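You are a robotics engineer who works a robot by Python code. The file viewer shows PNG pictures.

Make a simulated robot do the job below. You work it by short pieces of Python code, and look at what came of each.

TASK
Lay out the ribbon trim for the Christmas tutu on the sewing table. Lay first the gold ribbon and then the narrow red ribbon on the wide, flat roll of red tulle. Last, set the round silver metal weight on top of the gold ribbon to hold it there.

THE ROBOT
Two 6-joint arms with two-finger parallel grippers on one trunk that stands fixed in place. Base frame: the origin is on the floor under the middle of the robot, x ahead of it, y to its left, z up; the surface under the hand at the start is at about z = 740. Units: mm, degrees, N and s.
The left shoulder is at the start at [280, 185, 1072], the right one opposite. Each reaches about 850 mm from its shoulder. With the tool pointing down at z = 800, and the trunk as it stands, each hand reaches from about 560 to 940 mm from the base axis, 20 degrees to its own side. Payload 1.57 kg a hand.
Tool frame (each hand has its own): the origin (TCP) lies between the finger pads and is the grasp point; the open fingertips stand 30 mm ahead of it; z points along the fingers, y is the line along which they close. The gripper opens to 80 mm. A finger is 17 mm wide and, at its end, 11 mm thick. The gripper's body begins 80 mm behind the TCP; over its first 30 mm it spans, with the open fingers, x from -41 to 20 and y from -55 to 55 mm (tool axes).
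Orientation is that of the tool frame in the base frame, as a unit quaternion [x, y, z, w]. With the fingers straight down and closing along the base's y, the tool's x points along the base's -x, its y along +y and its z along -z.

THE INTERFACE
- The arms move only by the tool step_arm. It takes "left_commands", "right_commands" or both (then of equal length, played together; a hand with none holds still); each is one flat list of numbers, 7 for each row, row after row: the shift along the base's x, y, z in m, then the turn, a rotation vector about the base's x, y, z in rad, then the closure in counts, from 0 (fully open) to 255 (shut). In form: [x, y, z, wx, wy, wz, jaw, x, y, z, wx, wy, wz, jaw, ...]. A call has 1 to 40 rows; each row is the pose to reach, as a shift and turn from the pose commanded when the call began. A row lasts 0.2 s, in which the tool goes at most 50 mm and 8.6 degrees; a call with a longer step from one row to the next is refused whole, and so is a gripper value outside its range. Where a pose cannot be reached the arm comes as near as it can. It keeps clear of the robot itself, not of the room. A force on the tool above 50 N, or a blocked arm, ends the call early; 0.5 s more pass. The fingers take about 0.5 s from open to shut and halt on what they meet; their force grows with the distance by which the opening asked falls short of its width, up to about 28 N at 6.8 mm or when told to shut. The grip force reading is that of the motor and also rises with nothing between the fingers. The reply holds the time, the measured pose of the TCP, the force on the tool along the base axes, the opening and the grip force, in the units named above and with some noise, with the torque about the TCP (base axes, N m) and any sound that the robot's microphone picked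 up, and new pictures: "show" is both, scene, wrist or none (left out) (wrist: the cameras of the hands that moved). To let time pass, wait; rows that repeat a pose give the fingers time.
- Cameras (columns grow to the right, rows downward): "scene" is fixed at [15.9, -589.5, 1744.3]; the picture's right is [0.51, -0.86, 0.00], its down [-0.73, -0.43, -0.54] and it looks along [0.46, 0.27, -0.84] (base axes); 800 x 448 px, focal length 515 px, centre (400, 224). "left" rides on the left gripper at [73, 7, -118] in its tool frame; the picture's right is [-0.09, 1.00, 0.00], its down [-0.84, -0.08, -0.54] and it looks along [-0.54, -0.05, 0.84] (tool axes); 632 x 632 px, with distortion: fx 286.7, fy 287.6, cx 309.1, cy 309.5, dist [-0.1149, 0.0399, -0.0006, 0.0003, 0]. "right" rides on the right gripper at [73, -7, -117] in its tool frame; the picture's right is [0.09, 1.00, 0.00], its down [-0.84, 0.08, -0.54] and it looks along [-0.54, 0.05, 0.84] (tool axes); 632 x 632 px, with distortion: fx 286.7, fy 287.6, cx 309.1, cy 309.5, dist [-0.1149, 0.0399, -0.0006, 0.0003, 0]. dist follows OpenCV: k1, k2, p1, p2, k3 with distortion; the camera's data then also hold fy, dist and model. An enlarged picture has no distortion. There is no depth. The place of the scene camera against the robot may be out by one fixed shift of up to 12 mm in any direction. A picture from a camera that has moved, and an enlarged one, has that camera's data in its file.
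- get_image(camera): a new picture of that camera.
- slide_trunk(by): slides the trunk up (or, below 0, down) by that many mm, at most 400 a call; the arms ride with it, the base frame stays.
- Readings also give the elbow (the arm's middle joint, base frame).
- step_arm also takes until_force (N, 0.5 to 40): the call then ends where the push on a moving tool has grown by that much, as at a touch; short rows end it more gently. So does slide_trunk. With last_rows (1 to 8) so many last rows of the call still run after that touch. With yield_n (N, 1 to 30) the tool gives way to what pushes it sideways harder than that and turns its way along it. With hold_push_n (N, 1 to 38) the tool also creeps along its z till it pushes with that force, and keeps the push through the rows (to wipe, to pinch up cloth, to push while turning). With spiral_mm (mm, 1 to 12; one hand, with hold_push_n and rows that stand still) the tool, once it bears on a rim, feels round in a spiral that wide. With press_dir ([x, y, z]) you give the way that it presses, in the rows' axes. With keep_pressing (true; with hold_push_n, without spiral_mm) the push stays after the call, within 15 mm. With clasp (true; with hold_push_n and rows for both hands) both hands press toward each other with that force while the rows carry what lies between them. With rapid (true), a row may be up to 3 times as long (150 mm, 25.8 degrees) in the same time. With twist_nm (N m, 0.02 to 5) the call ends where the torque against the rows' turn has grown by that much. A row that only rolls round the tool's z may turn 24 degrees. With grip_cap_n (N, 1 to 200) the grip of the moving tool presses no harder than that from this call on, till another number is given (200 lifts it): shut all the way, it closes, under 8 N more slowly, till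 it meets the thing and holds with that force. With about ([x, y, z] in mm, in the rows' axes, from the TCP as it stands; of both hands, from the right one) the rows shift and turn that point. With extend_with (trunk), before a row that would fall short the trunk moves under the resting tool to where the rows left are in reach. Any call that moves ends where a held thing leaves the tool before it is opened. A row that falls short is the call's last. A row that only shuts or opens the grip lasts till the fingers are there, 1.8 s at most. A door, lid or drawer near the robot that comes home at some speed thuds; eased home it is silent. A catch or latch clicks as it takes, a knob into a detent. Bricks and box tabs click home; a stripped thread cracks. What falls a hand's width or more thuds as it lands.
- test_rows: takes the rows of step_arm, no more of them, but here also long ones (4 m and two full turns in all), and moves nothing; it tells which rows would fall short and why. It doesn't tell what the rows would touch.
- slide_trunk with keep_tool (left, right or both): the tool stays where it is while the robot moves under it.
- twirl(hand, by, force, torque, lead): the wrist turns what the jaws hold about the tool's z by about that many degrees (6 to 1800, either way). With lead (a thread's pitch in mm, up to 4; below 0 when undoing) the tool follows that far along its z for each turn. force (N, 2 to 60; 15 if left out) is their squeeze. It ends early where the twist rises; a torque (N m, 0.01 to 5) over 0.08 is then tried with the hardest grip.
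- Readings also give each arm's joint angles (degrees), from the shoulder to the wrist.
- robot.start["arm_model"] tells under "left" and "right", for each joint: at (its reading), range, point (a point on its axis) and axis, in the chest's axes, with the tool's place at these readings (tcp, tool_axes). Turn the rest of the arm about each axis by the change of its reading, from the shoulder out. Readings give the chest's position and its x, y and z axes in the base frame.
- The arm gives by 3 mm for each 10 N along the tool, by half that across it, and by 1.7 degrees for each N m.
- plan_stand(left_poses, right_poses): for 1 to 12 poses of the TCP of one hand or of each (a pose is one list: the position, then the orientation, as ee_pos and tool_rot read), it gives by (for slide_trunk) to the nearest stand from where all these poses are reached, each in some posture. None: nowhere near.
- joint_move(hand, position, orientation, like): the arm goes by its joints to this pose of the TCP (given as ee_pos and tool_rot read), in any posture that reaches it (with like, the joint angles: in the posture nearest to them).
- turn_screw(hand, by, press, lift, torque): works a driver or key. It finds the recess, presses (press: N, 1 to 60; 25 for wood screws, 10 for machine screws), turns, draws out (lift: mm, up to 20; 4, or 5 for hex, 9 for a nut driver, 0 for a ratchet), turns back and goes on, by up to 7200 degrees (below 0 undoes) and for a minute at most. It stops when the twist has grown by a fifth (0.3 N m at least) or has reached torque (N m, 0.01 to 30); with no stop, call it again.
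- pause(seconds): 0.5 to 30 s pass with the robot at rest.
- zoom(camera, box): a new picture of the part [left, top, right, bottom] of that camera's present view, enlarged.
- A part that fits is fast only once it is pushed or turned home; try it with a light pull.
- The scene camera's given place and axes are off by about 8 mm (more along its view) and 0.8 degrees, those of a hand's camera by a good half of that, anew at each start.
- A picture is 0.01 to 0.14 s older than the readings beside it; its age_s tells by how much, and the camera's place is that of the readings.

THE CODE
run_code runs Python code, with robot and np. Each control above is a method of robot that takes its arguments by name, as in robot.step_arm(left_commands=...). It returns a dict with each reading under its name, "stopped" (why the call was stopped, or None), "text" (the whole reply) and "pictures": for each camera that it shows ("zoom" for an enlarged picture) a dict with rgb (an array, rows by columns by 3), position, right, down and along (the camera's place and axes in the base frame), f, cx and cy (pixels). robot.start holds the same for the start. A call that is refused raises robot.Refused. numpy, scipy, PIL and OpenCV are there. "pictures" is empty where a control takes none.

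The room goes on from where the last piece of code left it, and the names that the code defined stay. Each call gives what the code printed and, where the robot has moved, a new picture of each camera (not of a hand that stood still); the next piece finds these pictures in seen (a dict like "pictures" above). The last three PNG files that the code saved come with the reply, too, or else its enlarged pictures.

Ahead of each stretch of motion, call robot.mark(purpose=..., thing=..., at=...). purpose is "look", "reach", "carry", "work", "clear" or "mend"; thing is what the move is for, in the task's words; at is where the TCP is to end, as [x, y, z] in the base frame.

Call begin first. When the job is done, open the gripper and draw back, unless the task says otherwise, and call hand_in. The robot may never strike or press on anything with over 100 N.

Request:
begin()

```text
The code runs in /workdir/runs/start0.
time: 0.0
left_ee_pos: [543.4, -11.8, 957.1]
left_tool_rot: [0.001, 1.0, -0.001, 0.0]
left_force: [-0.5, -0.6, -0.3]
left_ft_torque: [0.0, 0.0, -0.01]
left_finger_gap: 80.2
left_grasp_force: 0.1
left_joint angles: [-36.9, 14.1, 0.0, 125.8, 0.1, 40.1, 36.7]
left_elbow: [373.2, 114.9, 1381.0]
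right_ee_pos: [473.3, -390.2, 1033.1]
right_tool_rot: [0.0, 1.0, 0.0, 0.0]
right_force: [-1.0, -0.3, 0.0]
right_ft_torque: [0.01, -0.01, -0.01]
right_finger_gap: 80.1
right_grasp_force: 0.0
right_joint angles: [46.8, -1.8, 0.0, 128.0, 0.0, 53.8, -46.8]
right_elbow: [295.3, -200.8, 1402.0]
trunk travel left (down, up): [-667.0, 323.0]
chest position: [278.9, -0.1, 1072.0]
chest axes: [[1.0, -0.0002, -0.0001], [0.0002, 1.0, 0.0], [0.0001, 0.0, 1.0]]
at 0 s; pictures: scene, right, left
```

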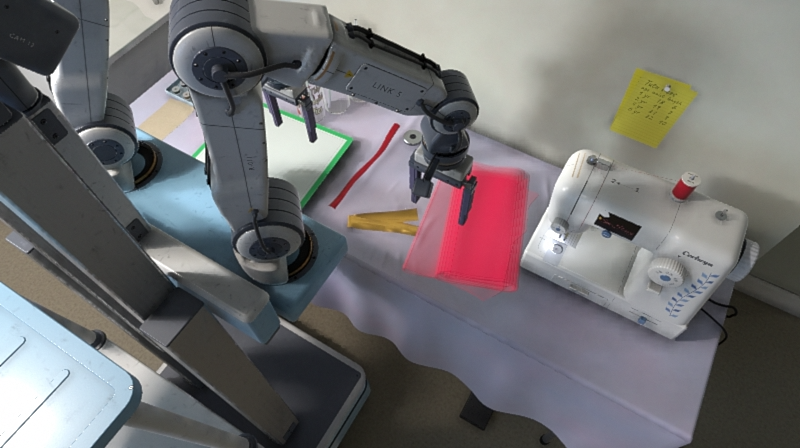

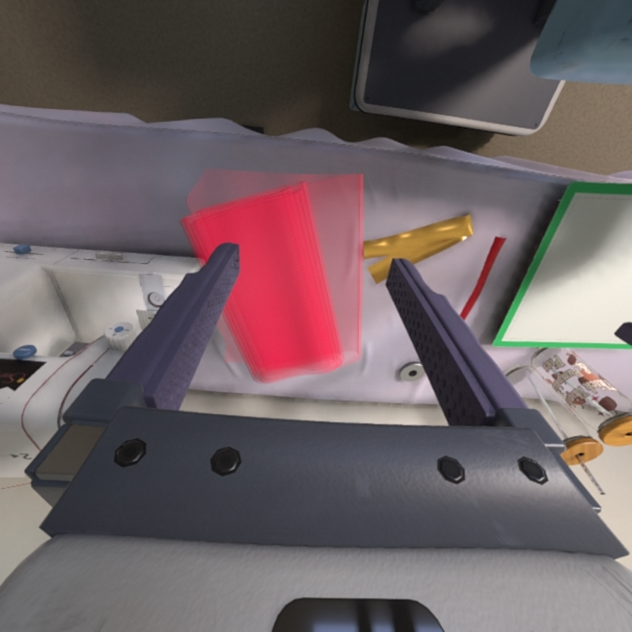

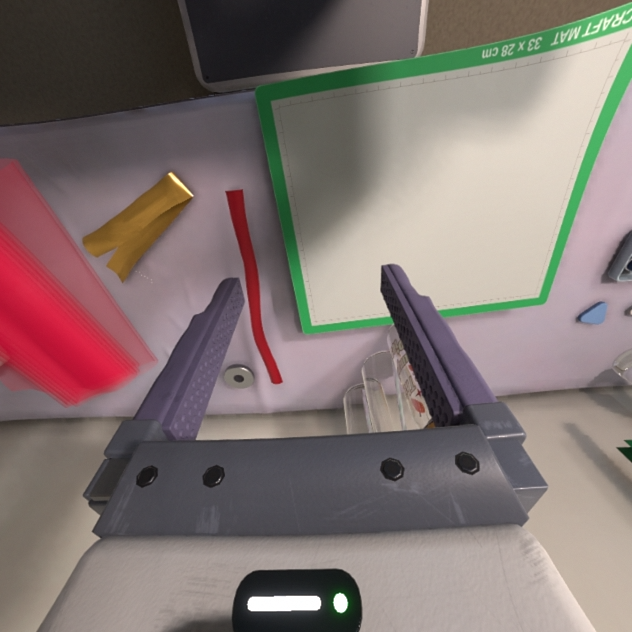

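```python
from PIL import Image
import cv2
print(robot.start.keys())
for k,p in robot.start['pictures'].items():
    print(k,{a:(b if a!='rgb' else b.shape) for a,b in p.items()})
print(robot.start['arm_model'])
z1=robot.zoom(camera='scene',box=[310,100,550,310])
z2=robot.zoom(camera='left',box=[60,150,320,410])
z3=robot.zoom(camera='right',box=[170,130,520,480])
for i,z in enumerate([z1,z2,z3]):
    p=z['pictures']['zoom']; print({a:(b if a!='rgb' else b.shape) for a,b in p.items()})
```

```text
dict_keys(['stopped', 'text', 'time', 'left_ee_pos', 'left_tool_rot', 'left_force', 'left_ft_torque', 'left_finger_gap', 'left_grasp_force', 'left_joint angles', 'left_elbow', 'right_ee_pos', 'right_tool_rot', 'right_force', 'right_ft_torque', 'right_finger_gap', 'right_grasp_force', 'right_joint angles', 'right_elbow', 'trunk travel left (down, up)', 'chest position', 'chest axes', 'pictures', 'arm_model'])
scene {'position': array([  15.9, -589.5, 1744.3]), 'right': array([ 0.5069, -0.862 ,  0.    ]), 'down': array([-0.7279, -0.428 , -0.5357]), 'along': array([ 0.4618,  0.2715, -0.8444]), 'f': 515.2, 'cx': 400.0, 'cy': 224.0, 'age_s': 0.031, 'rgb': (448, 800, 3)}
right {'position': array([ 398.7, -397.4, 1151. ]), 'right': array([-0.0923,  0.9957,  0.0015]), 'down': array([0.8377, 0.0768, 0.5408]), 'along': array([ 0.5383,  0.0512, -0.8412]), 'f': 286.7, 'cx': 309.1, 'cy': 309.5, 'fy': 287.6, 'dist': array([-0.1149,  0.0399, -0.0006,  0.0003,  0.    ]), 'model': 'radial', 'age_s': 0.045, 'rgb': (632, 632, 3)}
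left {'position': array([ 469.8,   -5.9, 1076.6]), 'right': array([9.480e-02, 9.955e-01, 2.000e-04]), 'down': array([ 0.8373, -0.0799,  0.5409]), 'along': array([ 0.5384, -0.051 , -0.8411]), 'f': 286.7, 'cx': 309.1, 'cy': 309.5, 'fy': 287.6, 'dist': array([-0.1149,  0.0399, -0.0006,  0.0003,  0.    ]), 'model': 'radial', 'age_s': 0.033, 'rgb': (632, 632, 3)}
{'left': {'at': [-36.85, 14.08, 0.0, 125.84, 0.12, 40.07, 36.74], 'range': [[-112.0, 112.0], [-18.0, 155.0], [0.0, 0.0], [2.0, 147.0], [-164.0, 164.0], [-115.0, 115.0], [-172.0, 172.0]], 'point': [[-0.1, 185.0, -99.9], [-0.1, 185.0, 0.1], [19.1, 170.7, 95.7], [91.4, 116.5, 310.2], [161.2, 64.2, 261.7], [263.3, -12.4, 110.1], [263.3, -12.4, 40.1]], 'axis': [[-0.0001, 0.0, 1.0], [0.5998, 0.8002, 0.0], [0.0, 0.0, 0.0], [0.5998, 0.8002, 0.0], [-0.5152, 0.3862, 0.7651], [0.5985, 0.8011, -0.0013], [0.0006, 0.0012, 1.0]], 'slides': [False, False, False, False, False, False, False], 'tcp': [263.2, -12.6, -114.9], 'tool_axes': [[-1.0, 0.0005, 0.0006], [0.0005, 1.0, -0.0012], [-0.0006, -0.0012, -1.0]]}, 'right': {'at': [46.78, -1.79, 0.0, 128.02, -0.01, 53.77, -46.75], 'range': [[-112.0, 112.0], [-18.0, 155.0], [0.0, 0.0], [2.0, 147.0], [-164.0, 164.0], [-115.0, 115.0], [-172.0, 172.0]], 'point': [[-0.1, -185.0, -99.9], [-0.1, -185.0, 0.1], [-2.2, -182.7, 98.7], [17.2, -203.3, 329.7], [83.0, -273.4, 303.2], [192.5, -389.9, 186.1], [192.5, -389.9, 116.1]], 'axis': [[0.0001, 0.0, -1.0], [0.7287, 0.6848, 0.0], [0.0, 0.0, 0.0], [0.7287, 0.6848, 0.0], [0.5524, -0.5878, -0.591], [0.7286, 0.6849, -0.0002], [-0.0001, -0.0002, -1.0]], 'slides': [False, False, False, False, False, False, False], 'tcp': [192.5, -389.9, -38.9], 'tool_axes': [[-1.0, 0.0003, 0.0001], [0.0003, 1.0, -0.0002], [-0.0001, -0.0002, -1.0]]}}
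{'position': array([  15.9, -589.5, 1744.3]), 'right': array([ 0.5069, -0.862 ,  0.    ]), 'down': array([-0.7279, -0.428 , -0.5357]), 'along': array([ 0.4618,  0.2715, -0.8444]), 'f': 1099.1, 'cx': 336.0, 'cy': 264.5, 'age_s': 0.031, 'rgb': (448, 800, 3)}
{'position': array([ 469.8,   -5.9, 1076.6]), 'right': array([9.480e-02, 9.955e-01, 2.000e-04]), 'down': array([ 0.8373, -0.0799,  0.5409]), 'along': array([ 0.5384, -0.051 , -0.8411]), 'f': 641.3, 'cx': 606.8, 'cy': 387.6, 'age_s': 0.033, 'rgb': (632, 632, 3)}
{'position': array([ 398.7, -397.4, 1151. ]), 'right': array([-0.0923,  0.9957,  0.0015]), 'down': array([0.8377, 0.0768, 0.5408]), 'along': array([ 0.5383,  0.0512, -0.8412]), 'f': 479.4, 'cx': 248.9, 'cy': 323.6, 'age_s': 0.045, 'rgb': (632, 632, 3)}
at 0 s; pictures: 002_zoom.png, 003_zoom.png, 004_zoom.png
```

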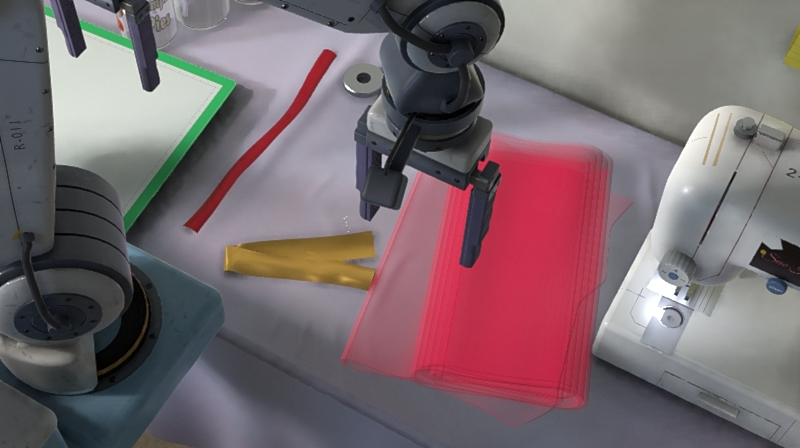

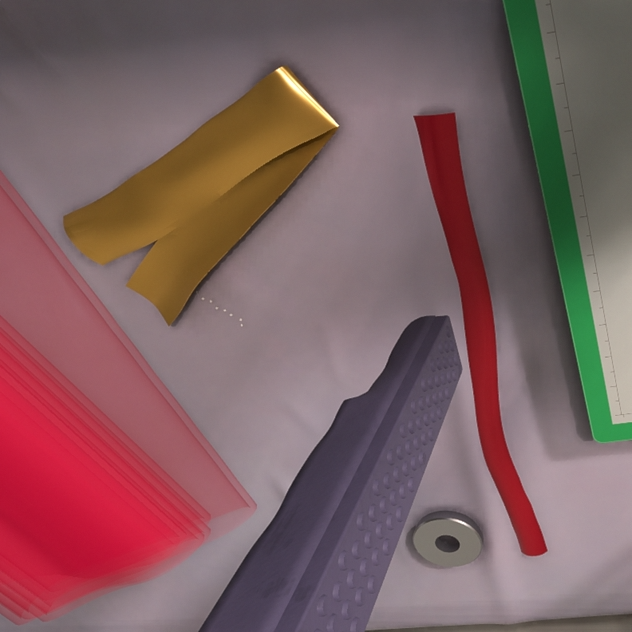

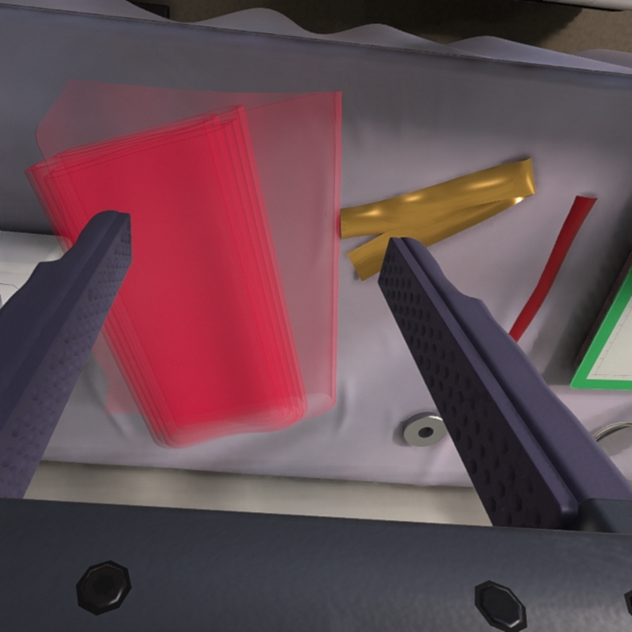

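```python
def ray(p,u,v):
    f=p['f']; fy=p.get('fy',f)
    if 'dist' in p and p['dist'] is not None:
        K=np.array([[f,0,p['cx']],[0,fy,p['cy']],[0,0,1]])
        x,y=cv2.undistortPointsIter(np.array([[[u,v]]],float),K,np.array(p['dist'],float),None,None,(3,100,1e-9))[0,0]
    else:
        x=(u-p['cx'])/f; y=(v-p['cy'])/fy
    d=np.array(p['along'])+x*np.array(p['right'])+y*np.array(p['down'])
    return np.array(p['position'],float),d/np.linalg.norm(d)
def onz(p,u,v,z):
    o,d=ray(p,u,v); return o+d*(z-o[2])/d[2]
def tri(*obs):
    A=np.zeros((3,3));b=np.zeros(3);R=[]
    for p,u,v in obs:
        o,d=ray(p,u,v);M=np.eye(3)-np.outer(d,d);A+=M;b+=M@o;R.append((M,o))
    X=np.linalg.solve(A,b)
    return X.round(1),[round(float(np.linalg.norm(M@(X-o))),1) for M,o in R]
def proj(p,X):
    X=np.atleast_2d(X).astype(float)-p['position']
    x=X@p['right']/(X@p['along']);y=X@p['down']/(X@p['along'])
    if 'dist' in p:
        k1,k2,p1,p2,k3=p['dist'];r2=x*x+y*y;s=1+k1*r2+k2*r2*r2+k3*r2**3
        x,y=x*s+2*p1*x*y+p2*(r2+2*x*x),y*s+p1*(r2+2*y*y)+2*p2*x*y
    return np.stack([p['cx']+p['f']*x,p['cy']+p.get('fy',p['f'])*y],-1)
S1,L1,R1=[z['pictures']['zoom'] for z in (z1,z2,z3)]
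np.set_printoptions(precision=1,suppress=True)
pts={'weight':((363,78),(447,544),(426,432)),
'red near end':((190,229),(435,115),(586,197)),
'red far end':((330,52),(535,553),None),
'gold fold a':((225,271),(281,67),(531,158)),
'gold fold b':((226,247),(339,126),(535,194)),
'gold low end b':((372,232),(171,325),(360,279)),
'gold low end a':((374,257),(127,285),(347,254)),
'mat corner':((237,82),(594,441),(571,387)),
'tulle corner':((342,361),None,(341,92)),
}
for k,(s,l,r) in pts.items():
    obs=[(p,*q) for p,q in ((S1,s),(L1,l),(R1,r)) if q]
    print(k,tri(*obs), 'LR',tri((L1,*l),(R1,*r)) if l and r else None,[onz(*o,740) for o in obs])
za=robot.zoom(camera='scene',box=[330,185,440,255])['pictures']['zoom']
zb=robot.zoom(camera='left',box=[75,160,205,290])['pictures']['zoom']
zc=robot.zoom(camera='right',box=[355,190,485,320])['pictures']['zoom']
```

```text
weight (array([ 802.6, -154.6,  744.2]), [8.9, 3.0, 10.7]) LR (array([ 793.5, -151.2,  749.7]), [5.3, 5.3]) [array([ 812.6, -159.1,  740. ]), array([ 811. , -157.1,  740. ]), array([ 795.5, -147.7,  740. ])]
red near end (array([514.8, -97.8, 742.4]), [10.4, 5.2, 12.1]) LR (array([511.3, -93.3, 742.3]), [7.5, 7.5]) [array([ 523.4, -104. ,  740. ]), array([519.2, -95.1, 740. ]), array([504.1, -91.7, 740. ])]
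red far end (array([839.1, -96.9, 727.9]), [0.2, 0.2]) LR None [array([ 829. , -102.9,  740. ]), array([826.6, -93.7, 740. ])]
gold fold a (array([ 486.8, -162.6,  746.6]), [10.7, 5.3, 12.7]) LR (array([ 483.2, -157.7,  747.2]), [7.9, 7.9]) [array([ 497.3, -167.6,  740. ]), array([ 491.5, -162.4,  740. ]), array([ 476.6, -153.1,  740. ])]
gold fold b (array([ 515.3, -145. ,  743.4]), [10.4, 4.8, 11.9]) LR (array([ 511.7, -140.2,  745. ]), [7.2, 7.2]) [array([ 523.7, -151.5,  740. ]), array([ 519.7, -143.5,  740. ]), array([ 505.7, -137.2,  740. ])]
gold low end b (array([ 612.6, -275.1,  741.7]), [9.1, 3.9, 12.1]) LR (array([ 607.8, -271.1,  743.5]), [7.5, 7.5]) [array([ 621.9, -279.3,  740. ]), array([ 617.5, -276.9,  740. ]), array([ 601.2, -270.7,  740. ])]
gold low end a (array([ 588.3, -291.9,  737.6]), [8.5, 3.3, 11.0]) LR (array([ 584. , -288. ,  739.4]), [6.6, 6.6]) [array([ 594.4, -297.3,  740. ]), array([ 590.8, -290. ,  740. ]), array([ 576.5, -288.4,  740. ])]
mat corner (array([701.2, -38.6, 769. ]), [11.5, 3.7, 11.2]) LR (array([694.2, -35.1, 773. ]), [5.4, 5.4]) [array([729.8, -30.9, 740. ]), array([726.1, -38.7, 740. ]), array([712.6,  -6.9, 740. ])]
tulle corner (array([ 436.3, -340.8,  806.9]), [7.6, 7.6]) LR None [array([ 467.3, -331.3,  740. ]), array([ 441.9, -320.8,  740. ])]
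at 0 s; pictures: 005_zoom.png, 006_zoom.png, 007_zoom.png
```

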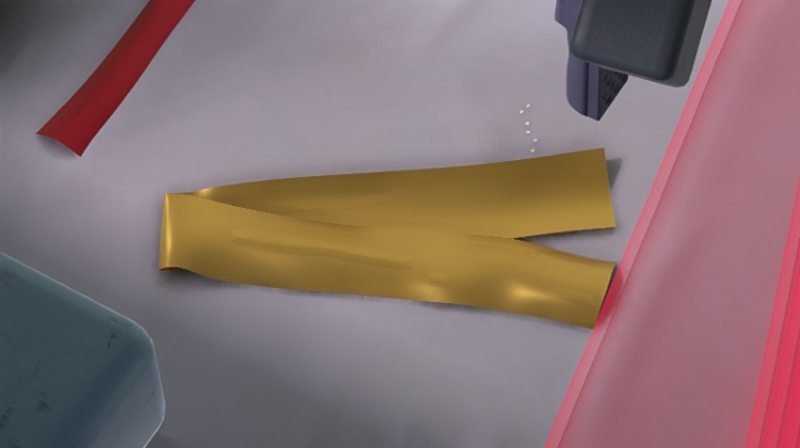

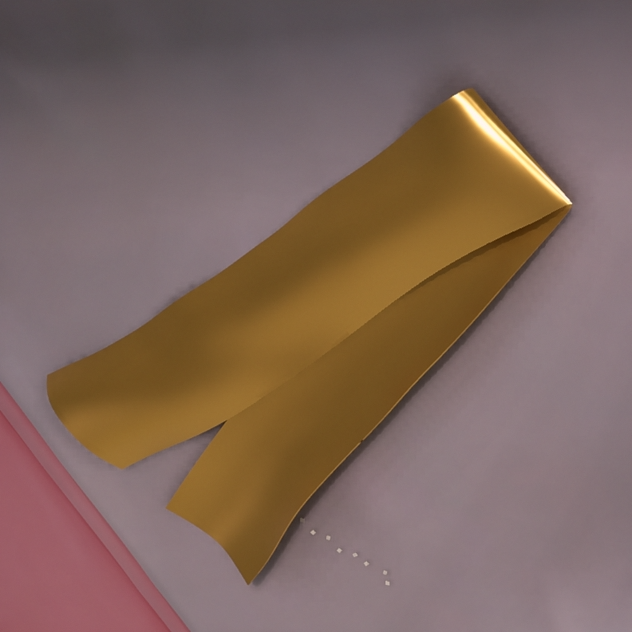

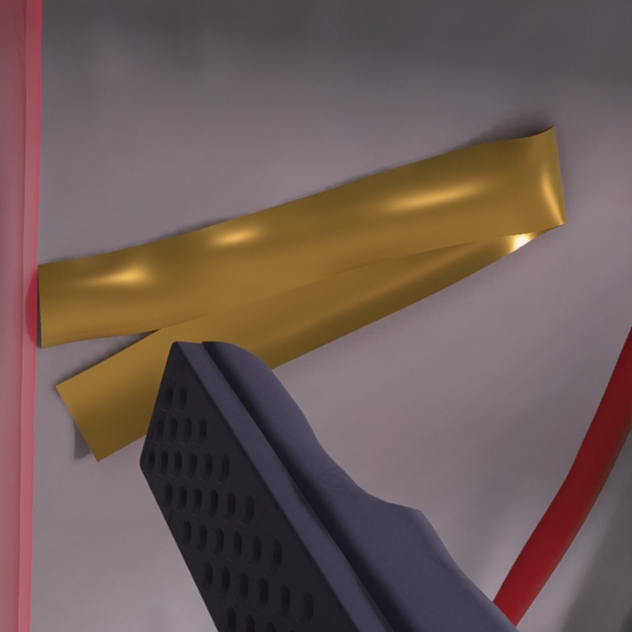

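```python
zd=robot.zoom(camera='scene',box=[380,150,560,310])['pictures']['zoom']
ze=robot.zoom(camera='left',box=[0,140,280,420])['pictures']['zoom']
zf=robot.zoom(camera='right',box=[165,160,395,390])['pictures']['zoom']
```

```text
at 0 s; pictures: 008_zoom.png, 009_zoom.png, 010_zoom.png
```

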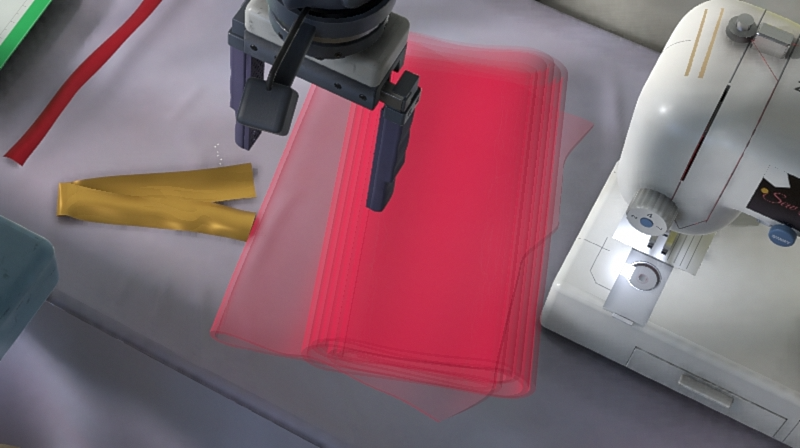

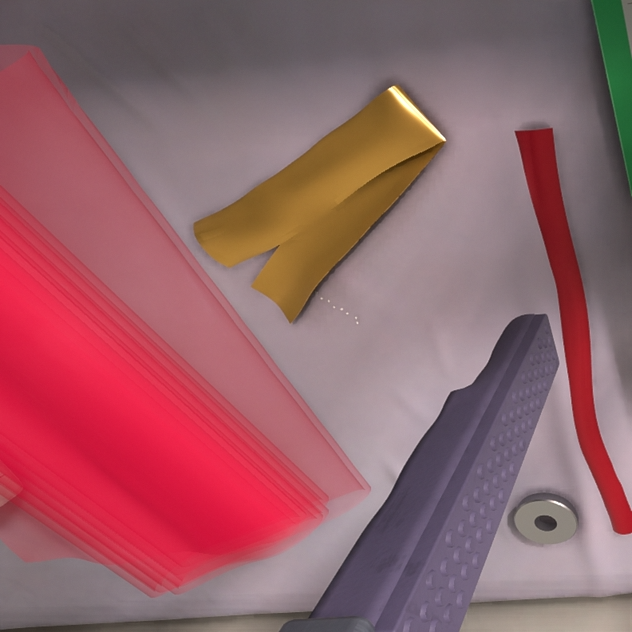

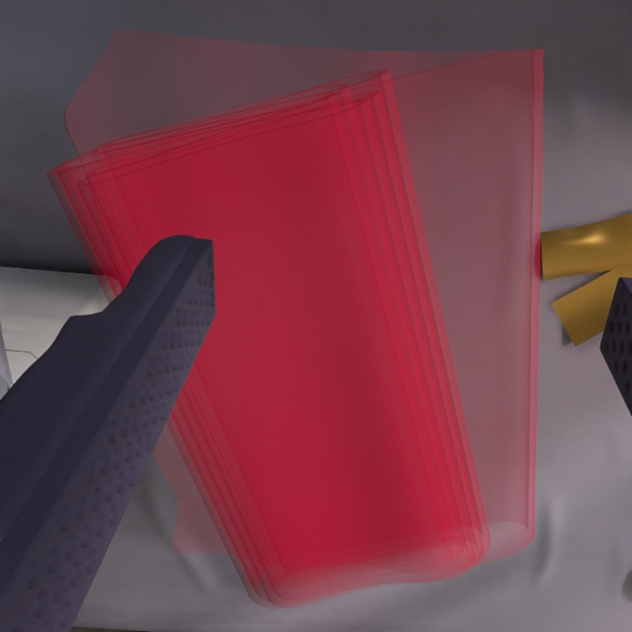

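```python
zg=robot.zoom(camera='scene',box=[370,110,450,160])['pictures']['zoom']
zh=robot.zoom(camera='left',box=[205,330,295,420])['pictures']['zoom']
zi=robot.zoom(camera='right',box=[370,330,450,410])['pictures']['zoom']
```

```text
at 0 s; pictures: 011_zoom.png, 012_zoom.png, 013_zoom.png
```

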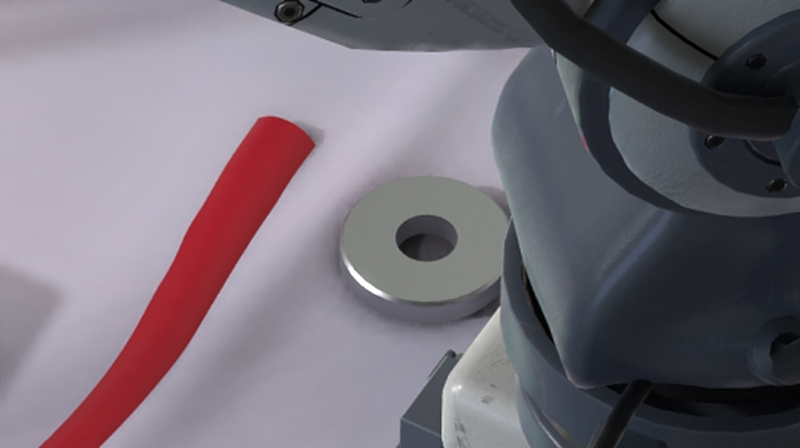

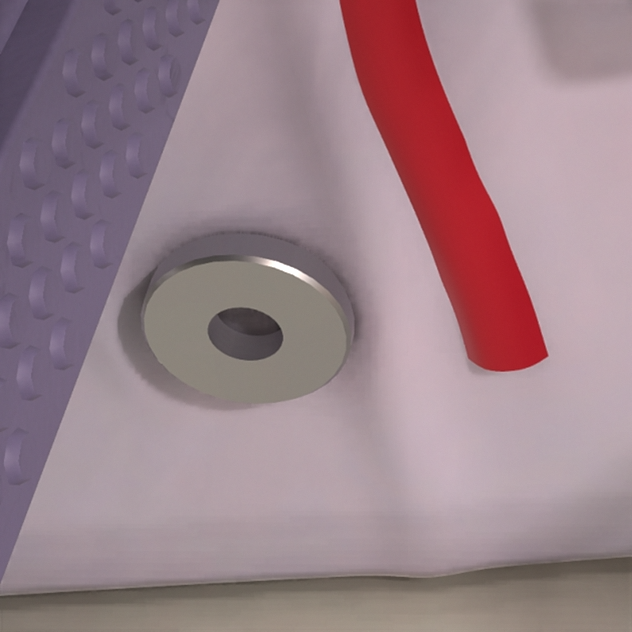

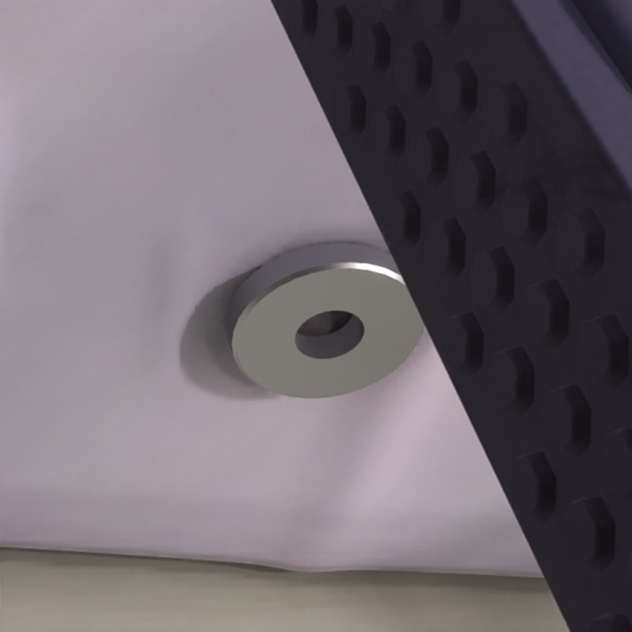

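```python
def ortho(p,z,x0=420,x1=900,y0=-640,y1=0,s=1.4,grid=50):
    # up = +x, left = +y
    H=int((x1-x0)*s);W=int((y1-y0)*s)
    xs=x1-np.arange(H)/s; ys=y1-np.arange(W)/s
    X,Y=np.meshgrid(xs,ys,indexing='ij')
    uv=proj(p,np.stack([X.ravel(),Y.ravel(),np.full(X.size,z)],-1)).reshape(H,W,2).astype(np.float32)
    im=cv2.remap(np.ascontiguousarray(p['rgb']),uv[...,0],uv[...,1],cv2.INTER_CUBIC)
    ov=im.copy()
    for x in range(int(np.ceil(x0/grid)*grid),int(x1),grid):
        r=int((x1-x)*s);cv2.line(ov,(0,r),(W,r),(0,255,255),1);cv2.putText(im,str(x),(2,r-2),0,0.4,(255,255,0),1);cv2.putText(ov,str(x),(2,r-2),0,0.4,(255,255,0),1)
    for y in range(int(np.ceil(y0/grid)*grid),int(y1),grid):
        c=int((y1-y)*s);cv2.line(ov,(c,0),(c,H),(0,255,255),1);cv2.putText(im,str(y),(c+2,12),0,0.4,(255,255,0),1);cv2.putText(ov,str(y),(c+2,12),0,0.4,(255,255,0),1)
    return cv2.addWeighted(im,0.7,ov,0.3,0)
P0=robot.start['pictures']
Image.fromarray(ortho(S1,742)).save('oS.png')
Image.fromarray(ortho(P0['left'],742)).save('oL.png')
Image.fromarray(ortho(R1,742)).save('oR.png')
print('weight',tri((zg,427,238),(zh,245,334),(zi,330,334)))
print('flap near corner',tri((zd,211,333),(ze,40,47),(zf,543,49)))
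print('flap far corner',tri((ze,370,490),(zf,534,541)))
print('sheet far right corner',tri((zd,593,125),(ze,22,562),(zf,174,554)))
print('sheet near corner',tri((zd,432,421),(zf,116,32)))
print('roll near right',tri((zd,533,392),(zf,49,174)))
print('roll near left',tri((zd,303,353),(zf,390,71)))
print('wt dia',np.linalg.norm(onz(zh,143,320,749)-onz(zh,349,345,749)))
```

```text
weight (array([ 803.3, -154.8,  743.5]), [9.4, 2.7, 10.9])
flap near corner (array([ 453.8, -326.7,  748.4]), [11.3, 5.0, 14.0])
flap far corner (array([ 747.4, -269.1,  757.9]), [0.4, 0.4])
sheet far right corner (array([ 759.5, -514. ,  791.2]), [4.8, 2.2, 6.7])
sheet near corner (array([ 449.1, -512.9,  809.9]), [6.7, 6.7])
roll near right (array([ 523.7, -565.2,  771.8]), [7.6, 7.6])
roll near left (array([ 454.1, -404.1,  802.9]), [9.6, 9.6])
wt dia 48.6393358495209
at 0 s; pictures: oS.png, oL.png, oR.png
```

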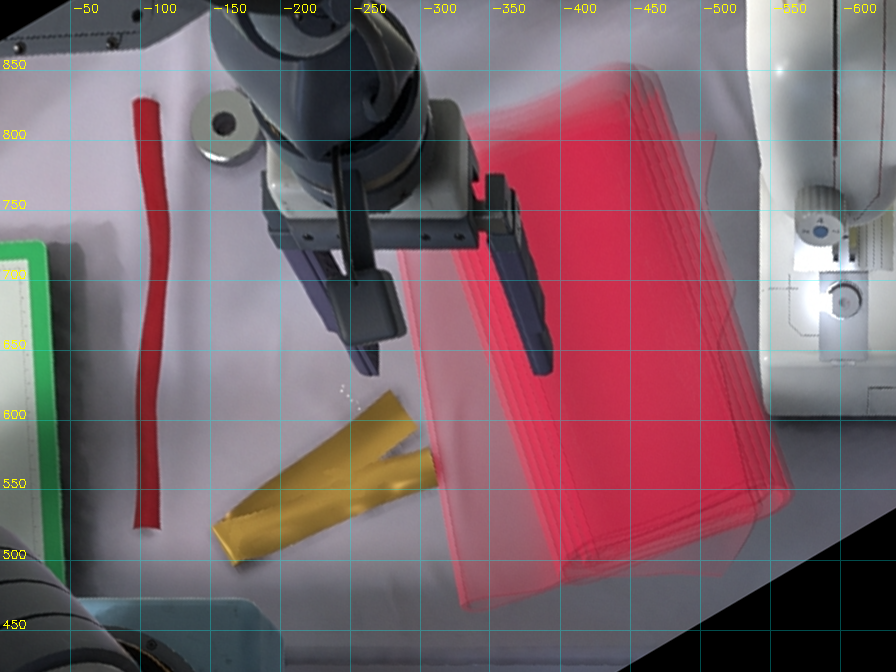

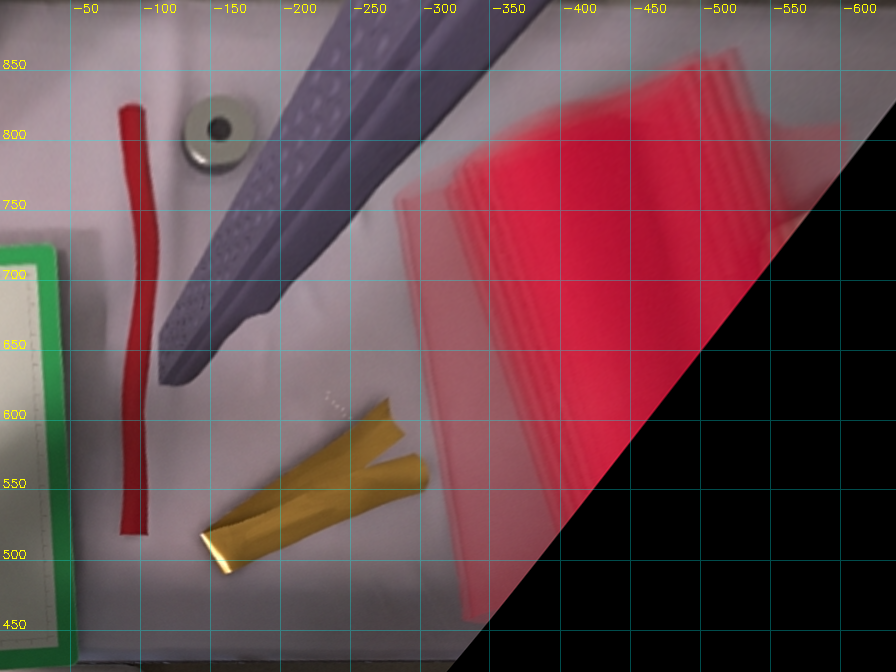

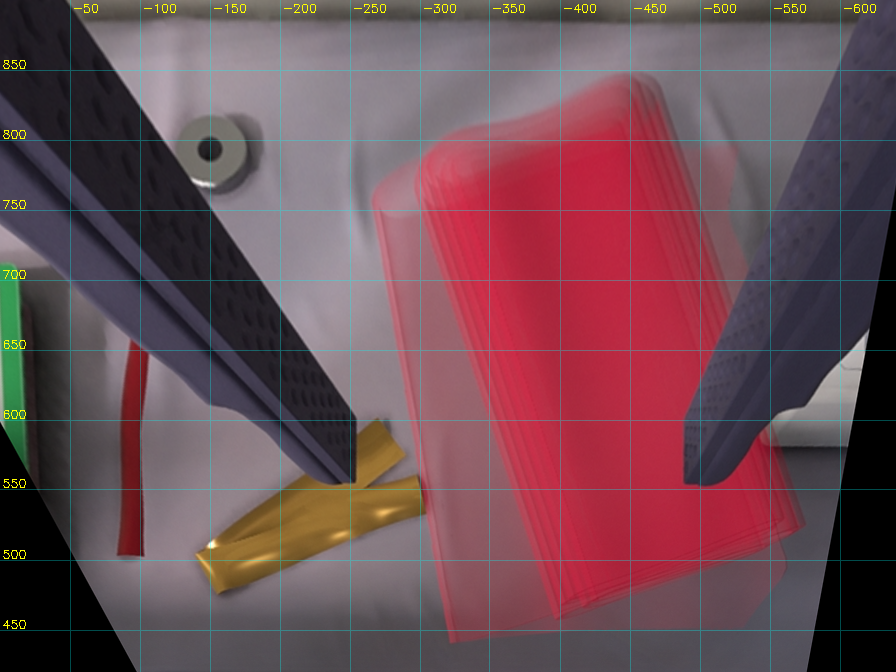

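```python
from scipy.spatial.transform import Rotation as Rot
from scipy.interpolate import PchipInterpolator
R0=Rot.from_quat([0,1,0,0])
def Ry(yaw,pitch=0):
    # pitch>0: fingers lean toward the looking direction (base +x at yaw 0)
    return Rot.from_euler('z',yaw,degrees=True)*Rot.from_euler('y',-pitch,degrees=True)*R0
def pose(p,yaw,pitch=0): return list(map(float,p))+list(map(float,Ry(yaw,pitch).as_quat()))
tests={'gold grip':pose([513,-176,768],-61),'gold pre':pose([513,-176,830],-61),'gold lift':pose([560,-260,960],-40),'gold hang':pose([700,-430,990],18),'gold place':pose([570,-470,810],18),
'red grip':pose([530,-97,768],0),'red lift':pose([720,-110,1080],0),'red hang':pose([780,-350,1100],18),'red place':pose([505,-435,810],18),'w grip':pose([803,-155,770],0),'w place':pose([620,-455,815],18)}
for k,v in tests.items():
    print(k,robot.plan_stand(right_poses=[v])['text'])
print(robot.plan_stand(right_poses=list(tests.values()))['text'])
```

```text
gold grip by: 0.0
gold pre by: -100.0
gold lift by: 0.0
gold hang by: 100.0
gold place by: 0.0
red grip by: -200.0
red lift by: 0.0
red hang by: 200.0
red place by: 0.0
w grip by: 0.0
w place by: 0.0
by: None
at 0 s; pictures: scene
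```

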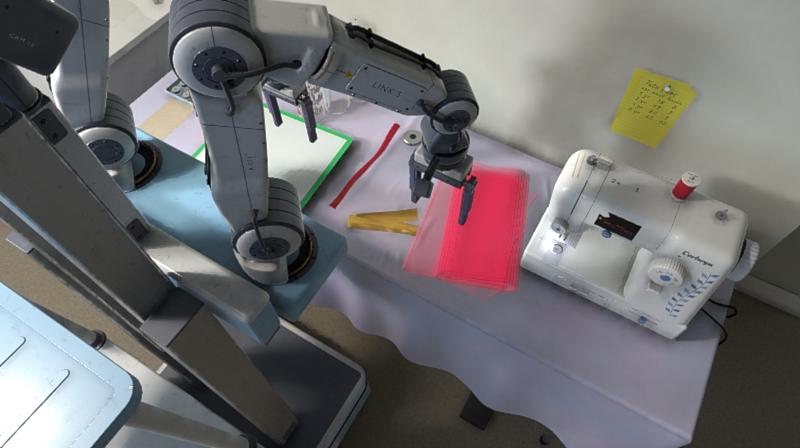

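```python
def ik_down(p,yaw,dz):
    w=np.array([p[0]-279,p[1]+185,p[2]+225-1072-dz]);r=np.hypot(w[0],w[1]);h=w[2]
    a,b=330.6,293.5;d=np.hypot(r,h)
    if d>a+b: return None
    inter=np.degrees(np.arccos((a*a+b*b-d*d)/(2*a*b)));q4=128.02+(65.1-inter)
    el=np.degrees(np.arctan2(h,r)+np.arccos((a*a+d*d-b*b)/(2*a*d)))
    q2=-1.79+(85.63-el);q6=180-q2-q4;q1=-np.degrees(np.arctan2(w[1],w[0]))
    return np.array([q1,q2,q4,q6,yaw+q1])
print(ik_down([473.3,-390.2,1033.1],0,0))
for dz in (0,100,130,160):
    print('dz',dz)
    for k,v in tests.items(): print('  ',k,ik_down(v[:3],0,dz))
zj=robot.zoom(camera='scene',box=[120,20,420,190])['pictures']['zoom']
zk=robot.zoom(camera='right',box=[440,290,632,510])['pictures']['zoom']
zl=robot.zoom(camera='left',box=[320,200,632,512])['pictures']['zoom']
```

```text
[ 46.6  -1.6 127.8  53.8  46.6]
dz 0
   gold grip [ -2.2  43.5 146.9 -10.4  -2.2]
   gold pre [ -2.2  28.3 149.4   2.3  -2.2]
   gold lift [ 14.9   8.3 133.5  38.2  14.9]
   gold hang [30.2 34.3 84.4 61.3 30.2]
   gold place [ 44.4  43.8 111.5  24.7  44.4]
   red grip [-19.3  43.5 140.7  -4.2 -19.3]
   red lift [-9.7 22.7 85.4 71.9 -9.7]
   red hang [18.2 39.1 54.  87.  18.2]
   red place [ 47.9  38.1 127.6  14.2  47.9]
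   w grip [-3.3 62.4 76.8 40.7 -3.3]
   w place [ 38.4  45.8 104.7  29.6  38.4]
dz 100
   gold grip [ -2.2  65.6 137.1 -22.7  -2.2]
   gold pre [ -2.2  52.4 144.  -16.3  -2.2]
   gold lift [ 14.9  25.4 137.9  16.7  14.9]
   gold hang [30.2 43.  90.1 46.9 30.2]
   gold place [ 44.4  59.4 106.3  14.3  44.4]
   red grip [-19.3  64.2 131.6 -15.9 -19.3]
   red lift [-9.7 28.6 96.5 54.9 -9.7]
   red hang [18.2 41.1 69.9 69.  18.2]
   red place [ 47.9  56.2 122.1   1.7  47.9]
   w grip [-3.3 76.8 68.1 35.1 -3.3]
   w place [38.4 60.6 99.8 19.6 38.4]
dz 130
   gold grip [ -2.2  71.5 133.1 -24.6  -2.2]
   gold pre [ -2.2  59.  140.9 -19.9  -2.2]
   gold lift [ 14.9  31.3 137.9  10.9  14.9]
   gold hang [30.2 46.3 90.6 43.1 30.2]
   gold place [ 44.4  64.3 103.6  12.1  44.4]
   red grip [-19.3  70.  127.8 -17.8 -19.3]
   red lift [-9.7 31.3 98.6 50.1 -9.7]
   red hang [18.2 42.8 72.8 64.4 18.2]
   red place [ 47.9  61.6 119.3  -0.9  47.9]
   w grip [-3.3 81.6 63.8 34.5 -3.3]
   w place [38.4 65.3 97.2 17.5 38.4]
dz 160
   gold grip [ -2.2  77.1 128.6 -25.7  -2.2]
   gold pre [ -2.2  65.2 137.4 -22.6  -2.2]
   gold lift [ 14.9  37.4 137.2   5.5  14.9]
   gold hang [30.2 49.8 90.6 39.6 30.2]
   gold place [ 44.4  69.3 100.4  10.4  44.4]
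   red grip [-19.3  75.5 123.5 -19.  -19.3]
   red lift [ -9.7  34.3 100.2  45.6  -9.7]
   red hang [18.2 44.9 75.  60.1 18.2]
   red place [ 47.9  67.  115.9  -2.9  47.9]
   w grip [-3.3 86.9 58.5 34.6 -3.3]
   w place [38.4 70.1 94.  15.9 38.4]
at 0 s; pictures: 027_zoom.png, 028_zoom.png, 029_zoom.png
```

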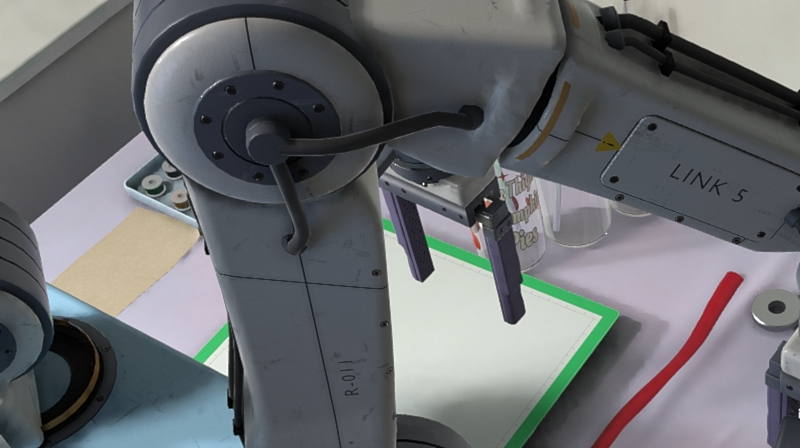

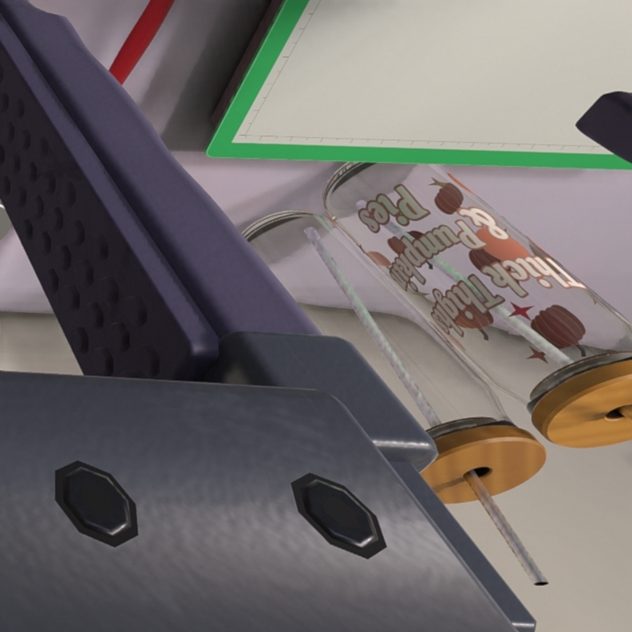

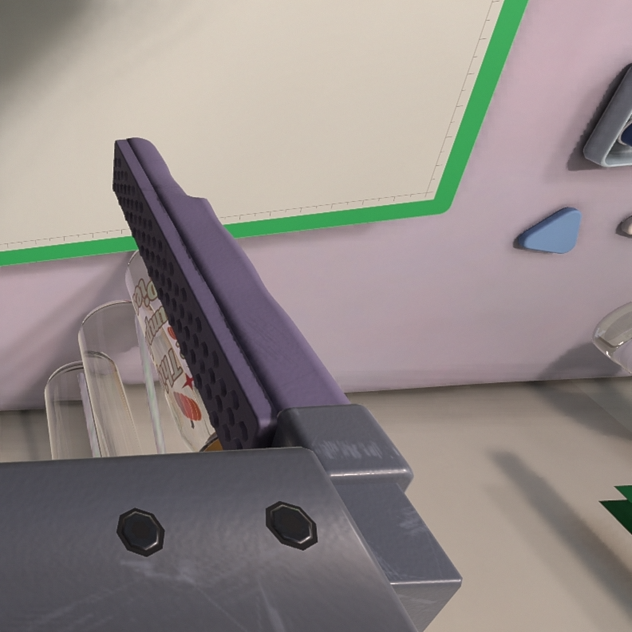

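```python
state={'last':robot.start}
cmd={h:[np.array(robot.start[h+'_ee_pos'],float),Rot.from_quat(robot.start[h+'_tool_rot']),80.] for h in ('left','right')}
def cnt(g): return float(np.clip(255*(1-g/80),0,255))
def path(h,wps,n,ease=True):
    # wps: list of (pos, Rot, gap); smooth spline through them, n rows
    p0,r0,g0=cmd[h]
    V=[np.r_[0,0,0,0,0,0,g0]]+[np.r_[np.array(p,float)-p0,(r*r0.inv()).as_rotvec(),g] for p,r,g in wps]
    V=np.array(V);d=np.diff(V,axis=0)
    L=np.sqrt((d[:,:3]**2).sum(1)+(250**2)*(d[:,3:6]**2).sum(1))+1e-3
    s=np.r_[0,np.cumsum(L)]/L.sum();f=PchipInterpolator(s,V)
    t=np.arange(1,n+1)/n
    if ease:
        a=0.25;v=1/(1-a)
        t=np.where(t<a,v*t*t/(2*a),np.where(t>1-a,1-v*(1-t)**2/(2*a),v*(t-a/2)))
    rows=[]
    for x in f(t): rows+= [*(x[:3]/1000),*x[3:6],cnt(x[6])]
    return [float(x) for x in rows]
def show(r,hs=('right',)):
    state['last']=r
    print('t',r['time'],'stopped',r['stopped'])
    for h in hs:
        R=Rot.from_quat(r[h+'_tool_rot'])*R0.inv()
        print(h,np.array(r[h+'_ee_pos']),'ypr',R.as_euler('ZYX',degrees=True),'F',r[h+'_force'],'T',r[h+'_ft_torque'],'gap',r[h+'_finger_gap'],'gf',r[h+'_grasp_force'])
def sync(h,r): cmd[h][0]=np.array(r[h+'_ee_pos'],float);cmd[h][1]=Rot.from_quat(r[h+'_tool_rot'])
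def go(n,right=None,left=None,ease=True,test=False,**kw):
    a={}
    if right:a['right_commands']=path('right',right,n,ease)
    if left:a['left_commands']=path('left',left,n,ease)
    if test:
        t=robot.test_rows(**a);print(t['text']);return t
    r=robot.step_arm(**a,**kw)
    for h,w in (('right',right),('left',left)):
        if w:
            cmd[h]=[np.array(w[-1][0],float),w[-1][1],w[-1][2]]
            if r['stopped'] or 'hold_push_n' in kw: sync(h,r)
    show(r,[h for h,w in (('right',right),('left',left)) if w]);return r
robot.mark(purpose='reach',thing='gold ribbon',at=[513,-176,770])
r=robot.slide_trunk(by=100);show(r,('left','right'));sync('left',r);sync('right',r)
RW=[([508,-225,960],Ry(-42),64),([513,-176,835],Ry(-61),58)]
LW=[([600,70,1060],Ry(-75,28),80)]
t=go(15,right=RW,left=LW,test=True)
```

```text
t 1.7 stopped None
left [ 543.7  -12.2 1056.4] ypr [-0.1  0.1 -0. ] F [-0.2, -0.9, -0.6] T [0.02, -0.03, 0.01] gap 80.2 gf 0.1
right [ 473.  -390.  1132.3] ypr [0. 0. 0.] F [-0.3, 0.3, 1.0] T [-0.01, -0.01, -0.03] gap 80.1 gf 0.2
right hand would fall short: row 8, 9, 10, 11, 12, 13, 14, 15 (row 8: joint 3 at its end (1 is at the shoulder); short by 31.0 mm and 5.0 degrees; another posture of the arm reaches the last pose; with extend_with the robot looks for a place from which the rows are in reach)
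at 2 s; pictures: scene, right, left
```

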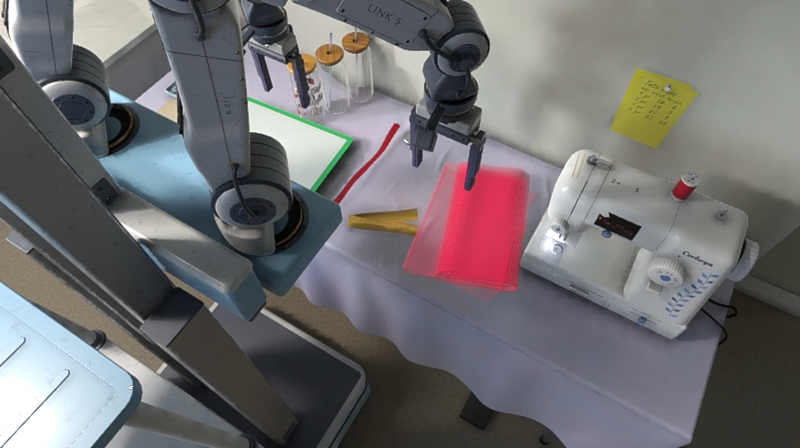

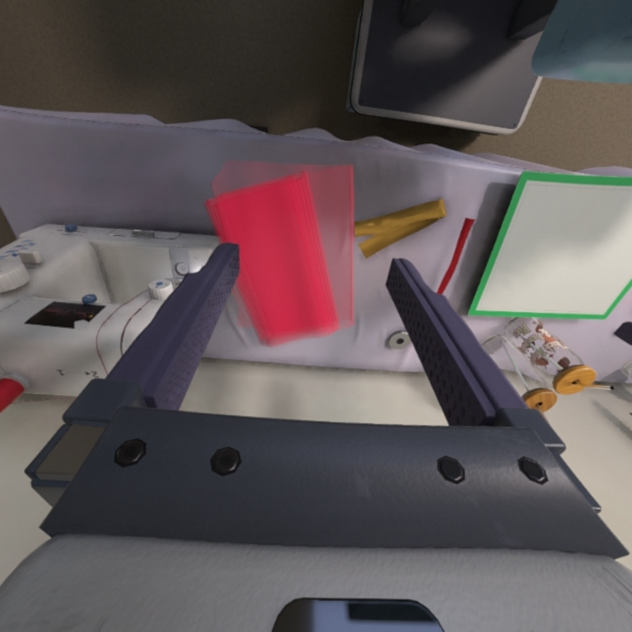

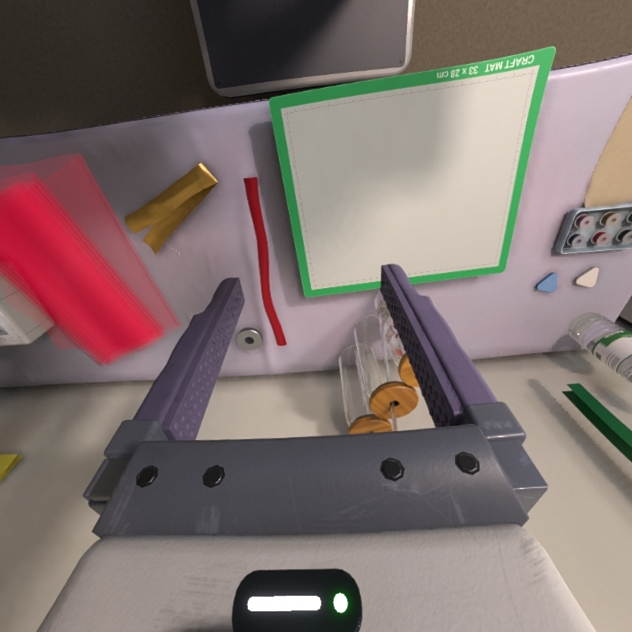

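```python
P1=dict(seen);r1=state['last']
def Z(cam,box): return robot.zoom(camera=cam,box=box)['pictures']['zoom']
S2=Z('scene',[310,110,570,305]);L2=Z('left',[0,110,310,420]);R2=Z('right',[190,110,500,420])
RW=[([522,-290,960],Ry(-32),66),([522,-225,868],Ry(-51),60),([513,-176,828],Ry(-61),58)]
t=go(15,right=RW,left=LW,test=True)
```

```text
every row is in reach
at 2 s; pictures: scene, 033_zoom.png, 034_zoom.png, 035_zoom.png
```

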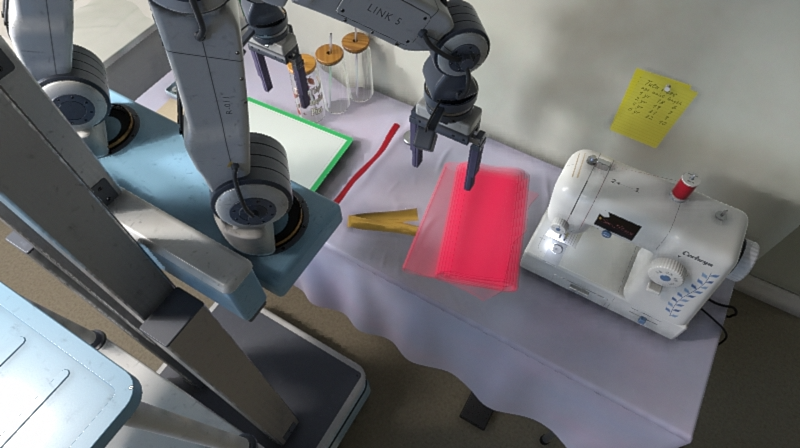

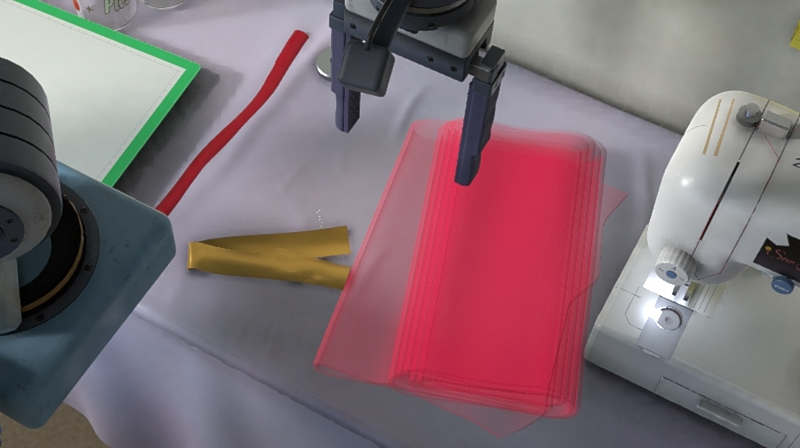

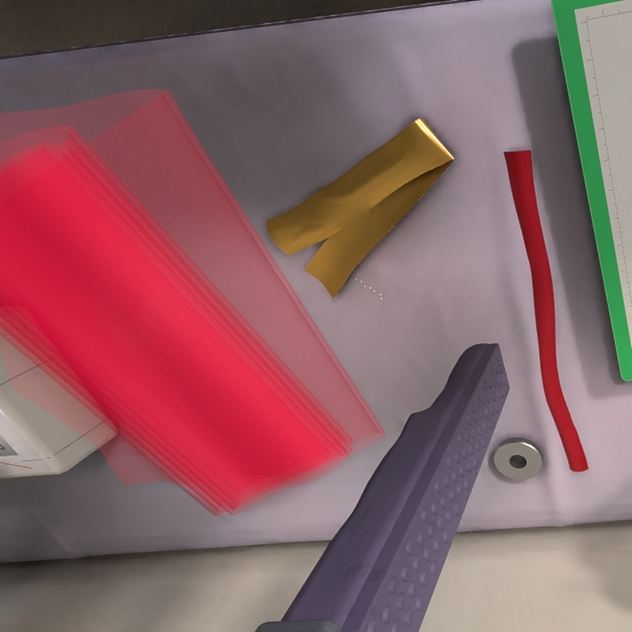

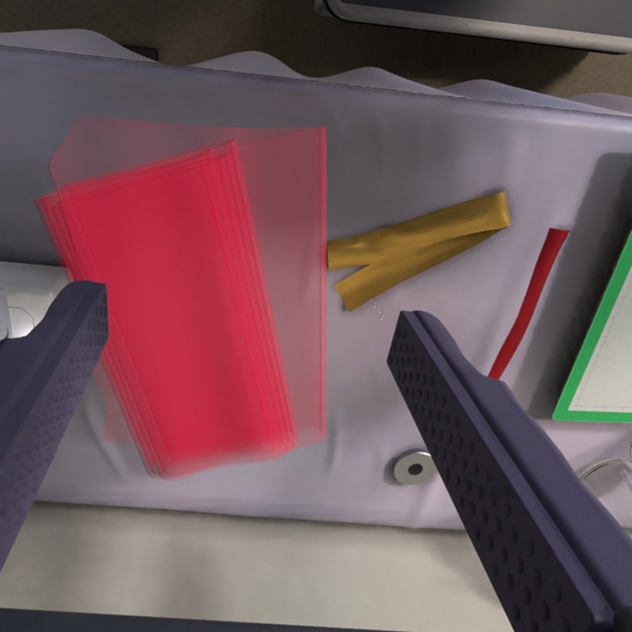

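```python
robot.mark(purpose='reach',thing='gold ribbon',at=[513,-176,770])
r2=go(15,right=RW,left=LW)
R3=Z('right',[150,130,480,460])
L3=Z('left',[130,120,490,480])
```

```text
t 5.1 stopped None
right [ 514.7 -177.2  825.8] ypr [-60.9   0.1  -0.1] F [-0.9, -0.3, -1.4] T [-0.01, 0.04, 0.02] gap 59.7 gf 0.1
left [ 598.1   68.6 1061. ] ypr [-74.8 -28.2  -0.1] F [0.7, -0.2, -1.1] T [0.0, 0.0, -0.03] gap 80.2 gf 0.0
at 5 s; pictures: scene, right, left, 039_zoom.png, 040_zoom.png
```

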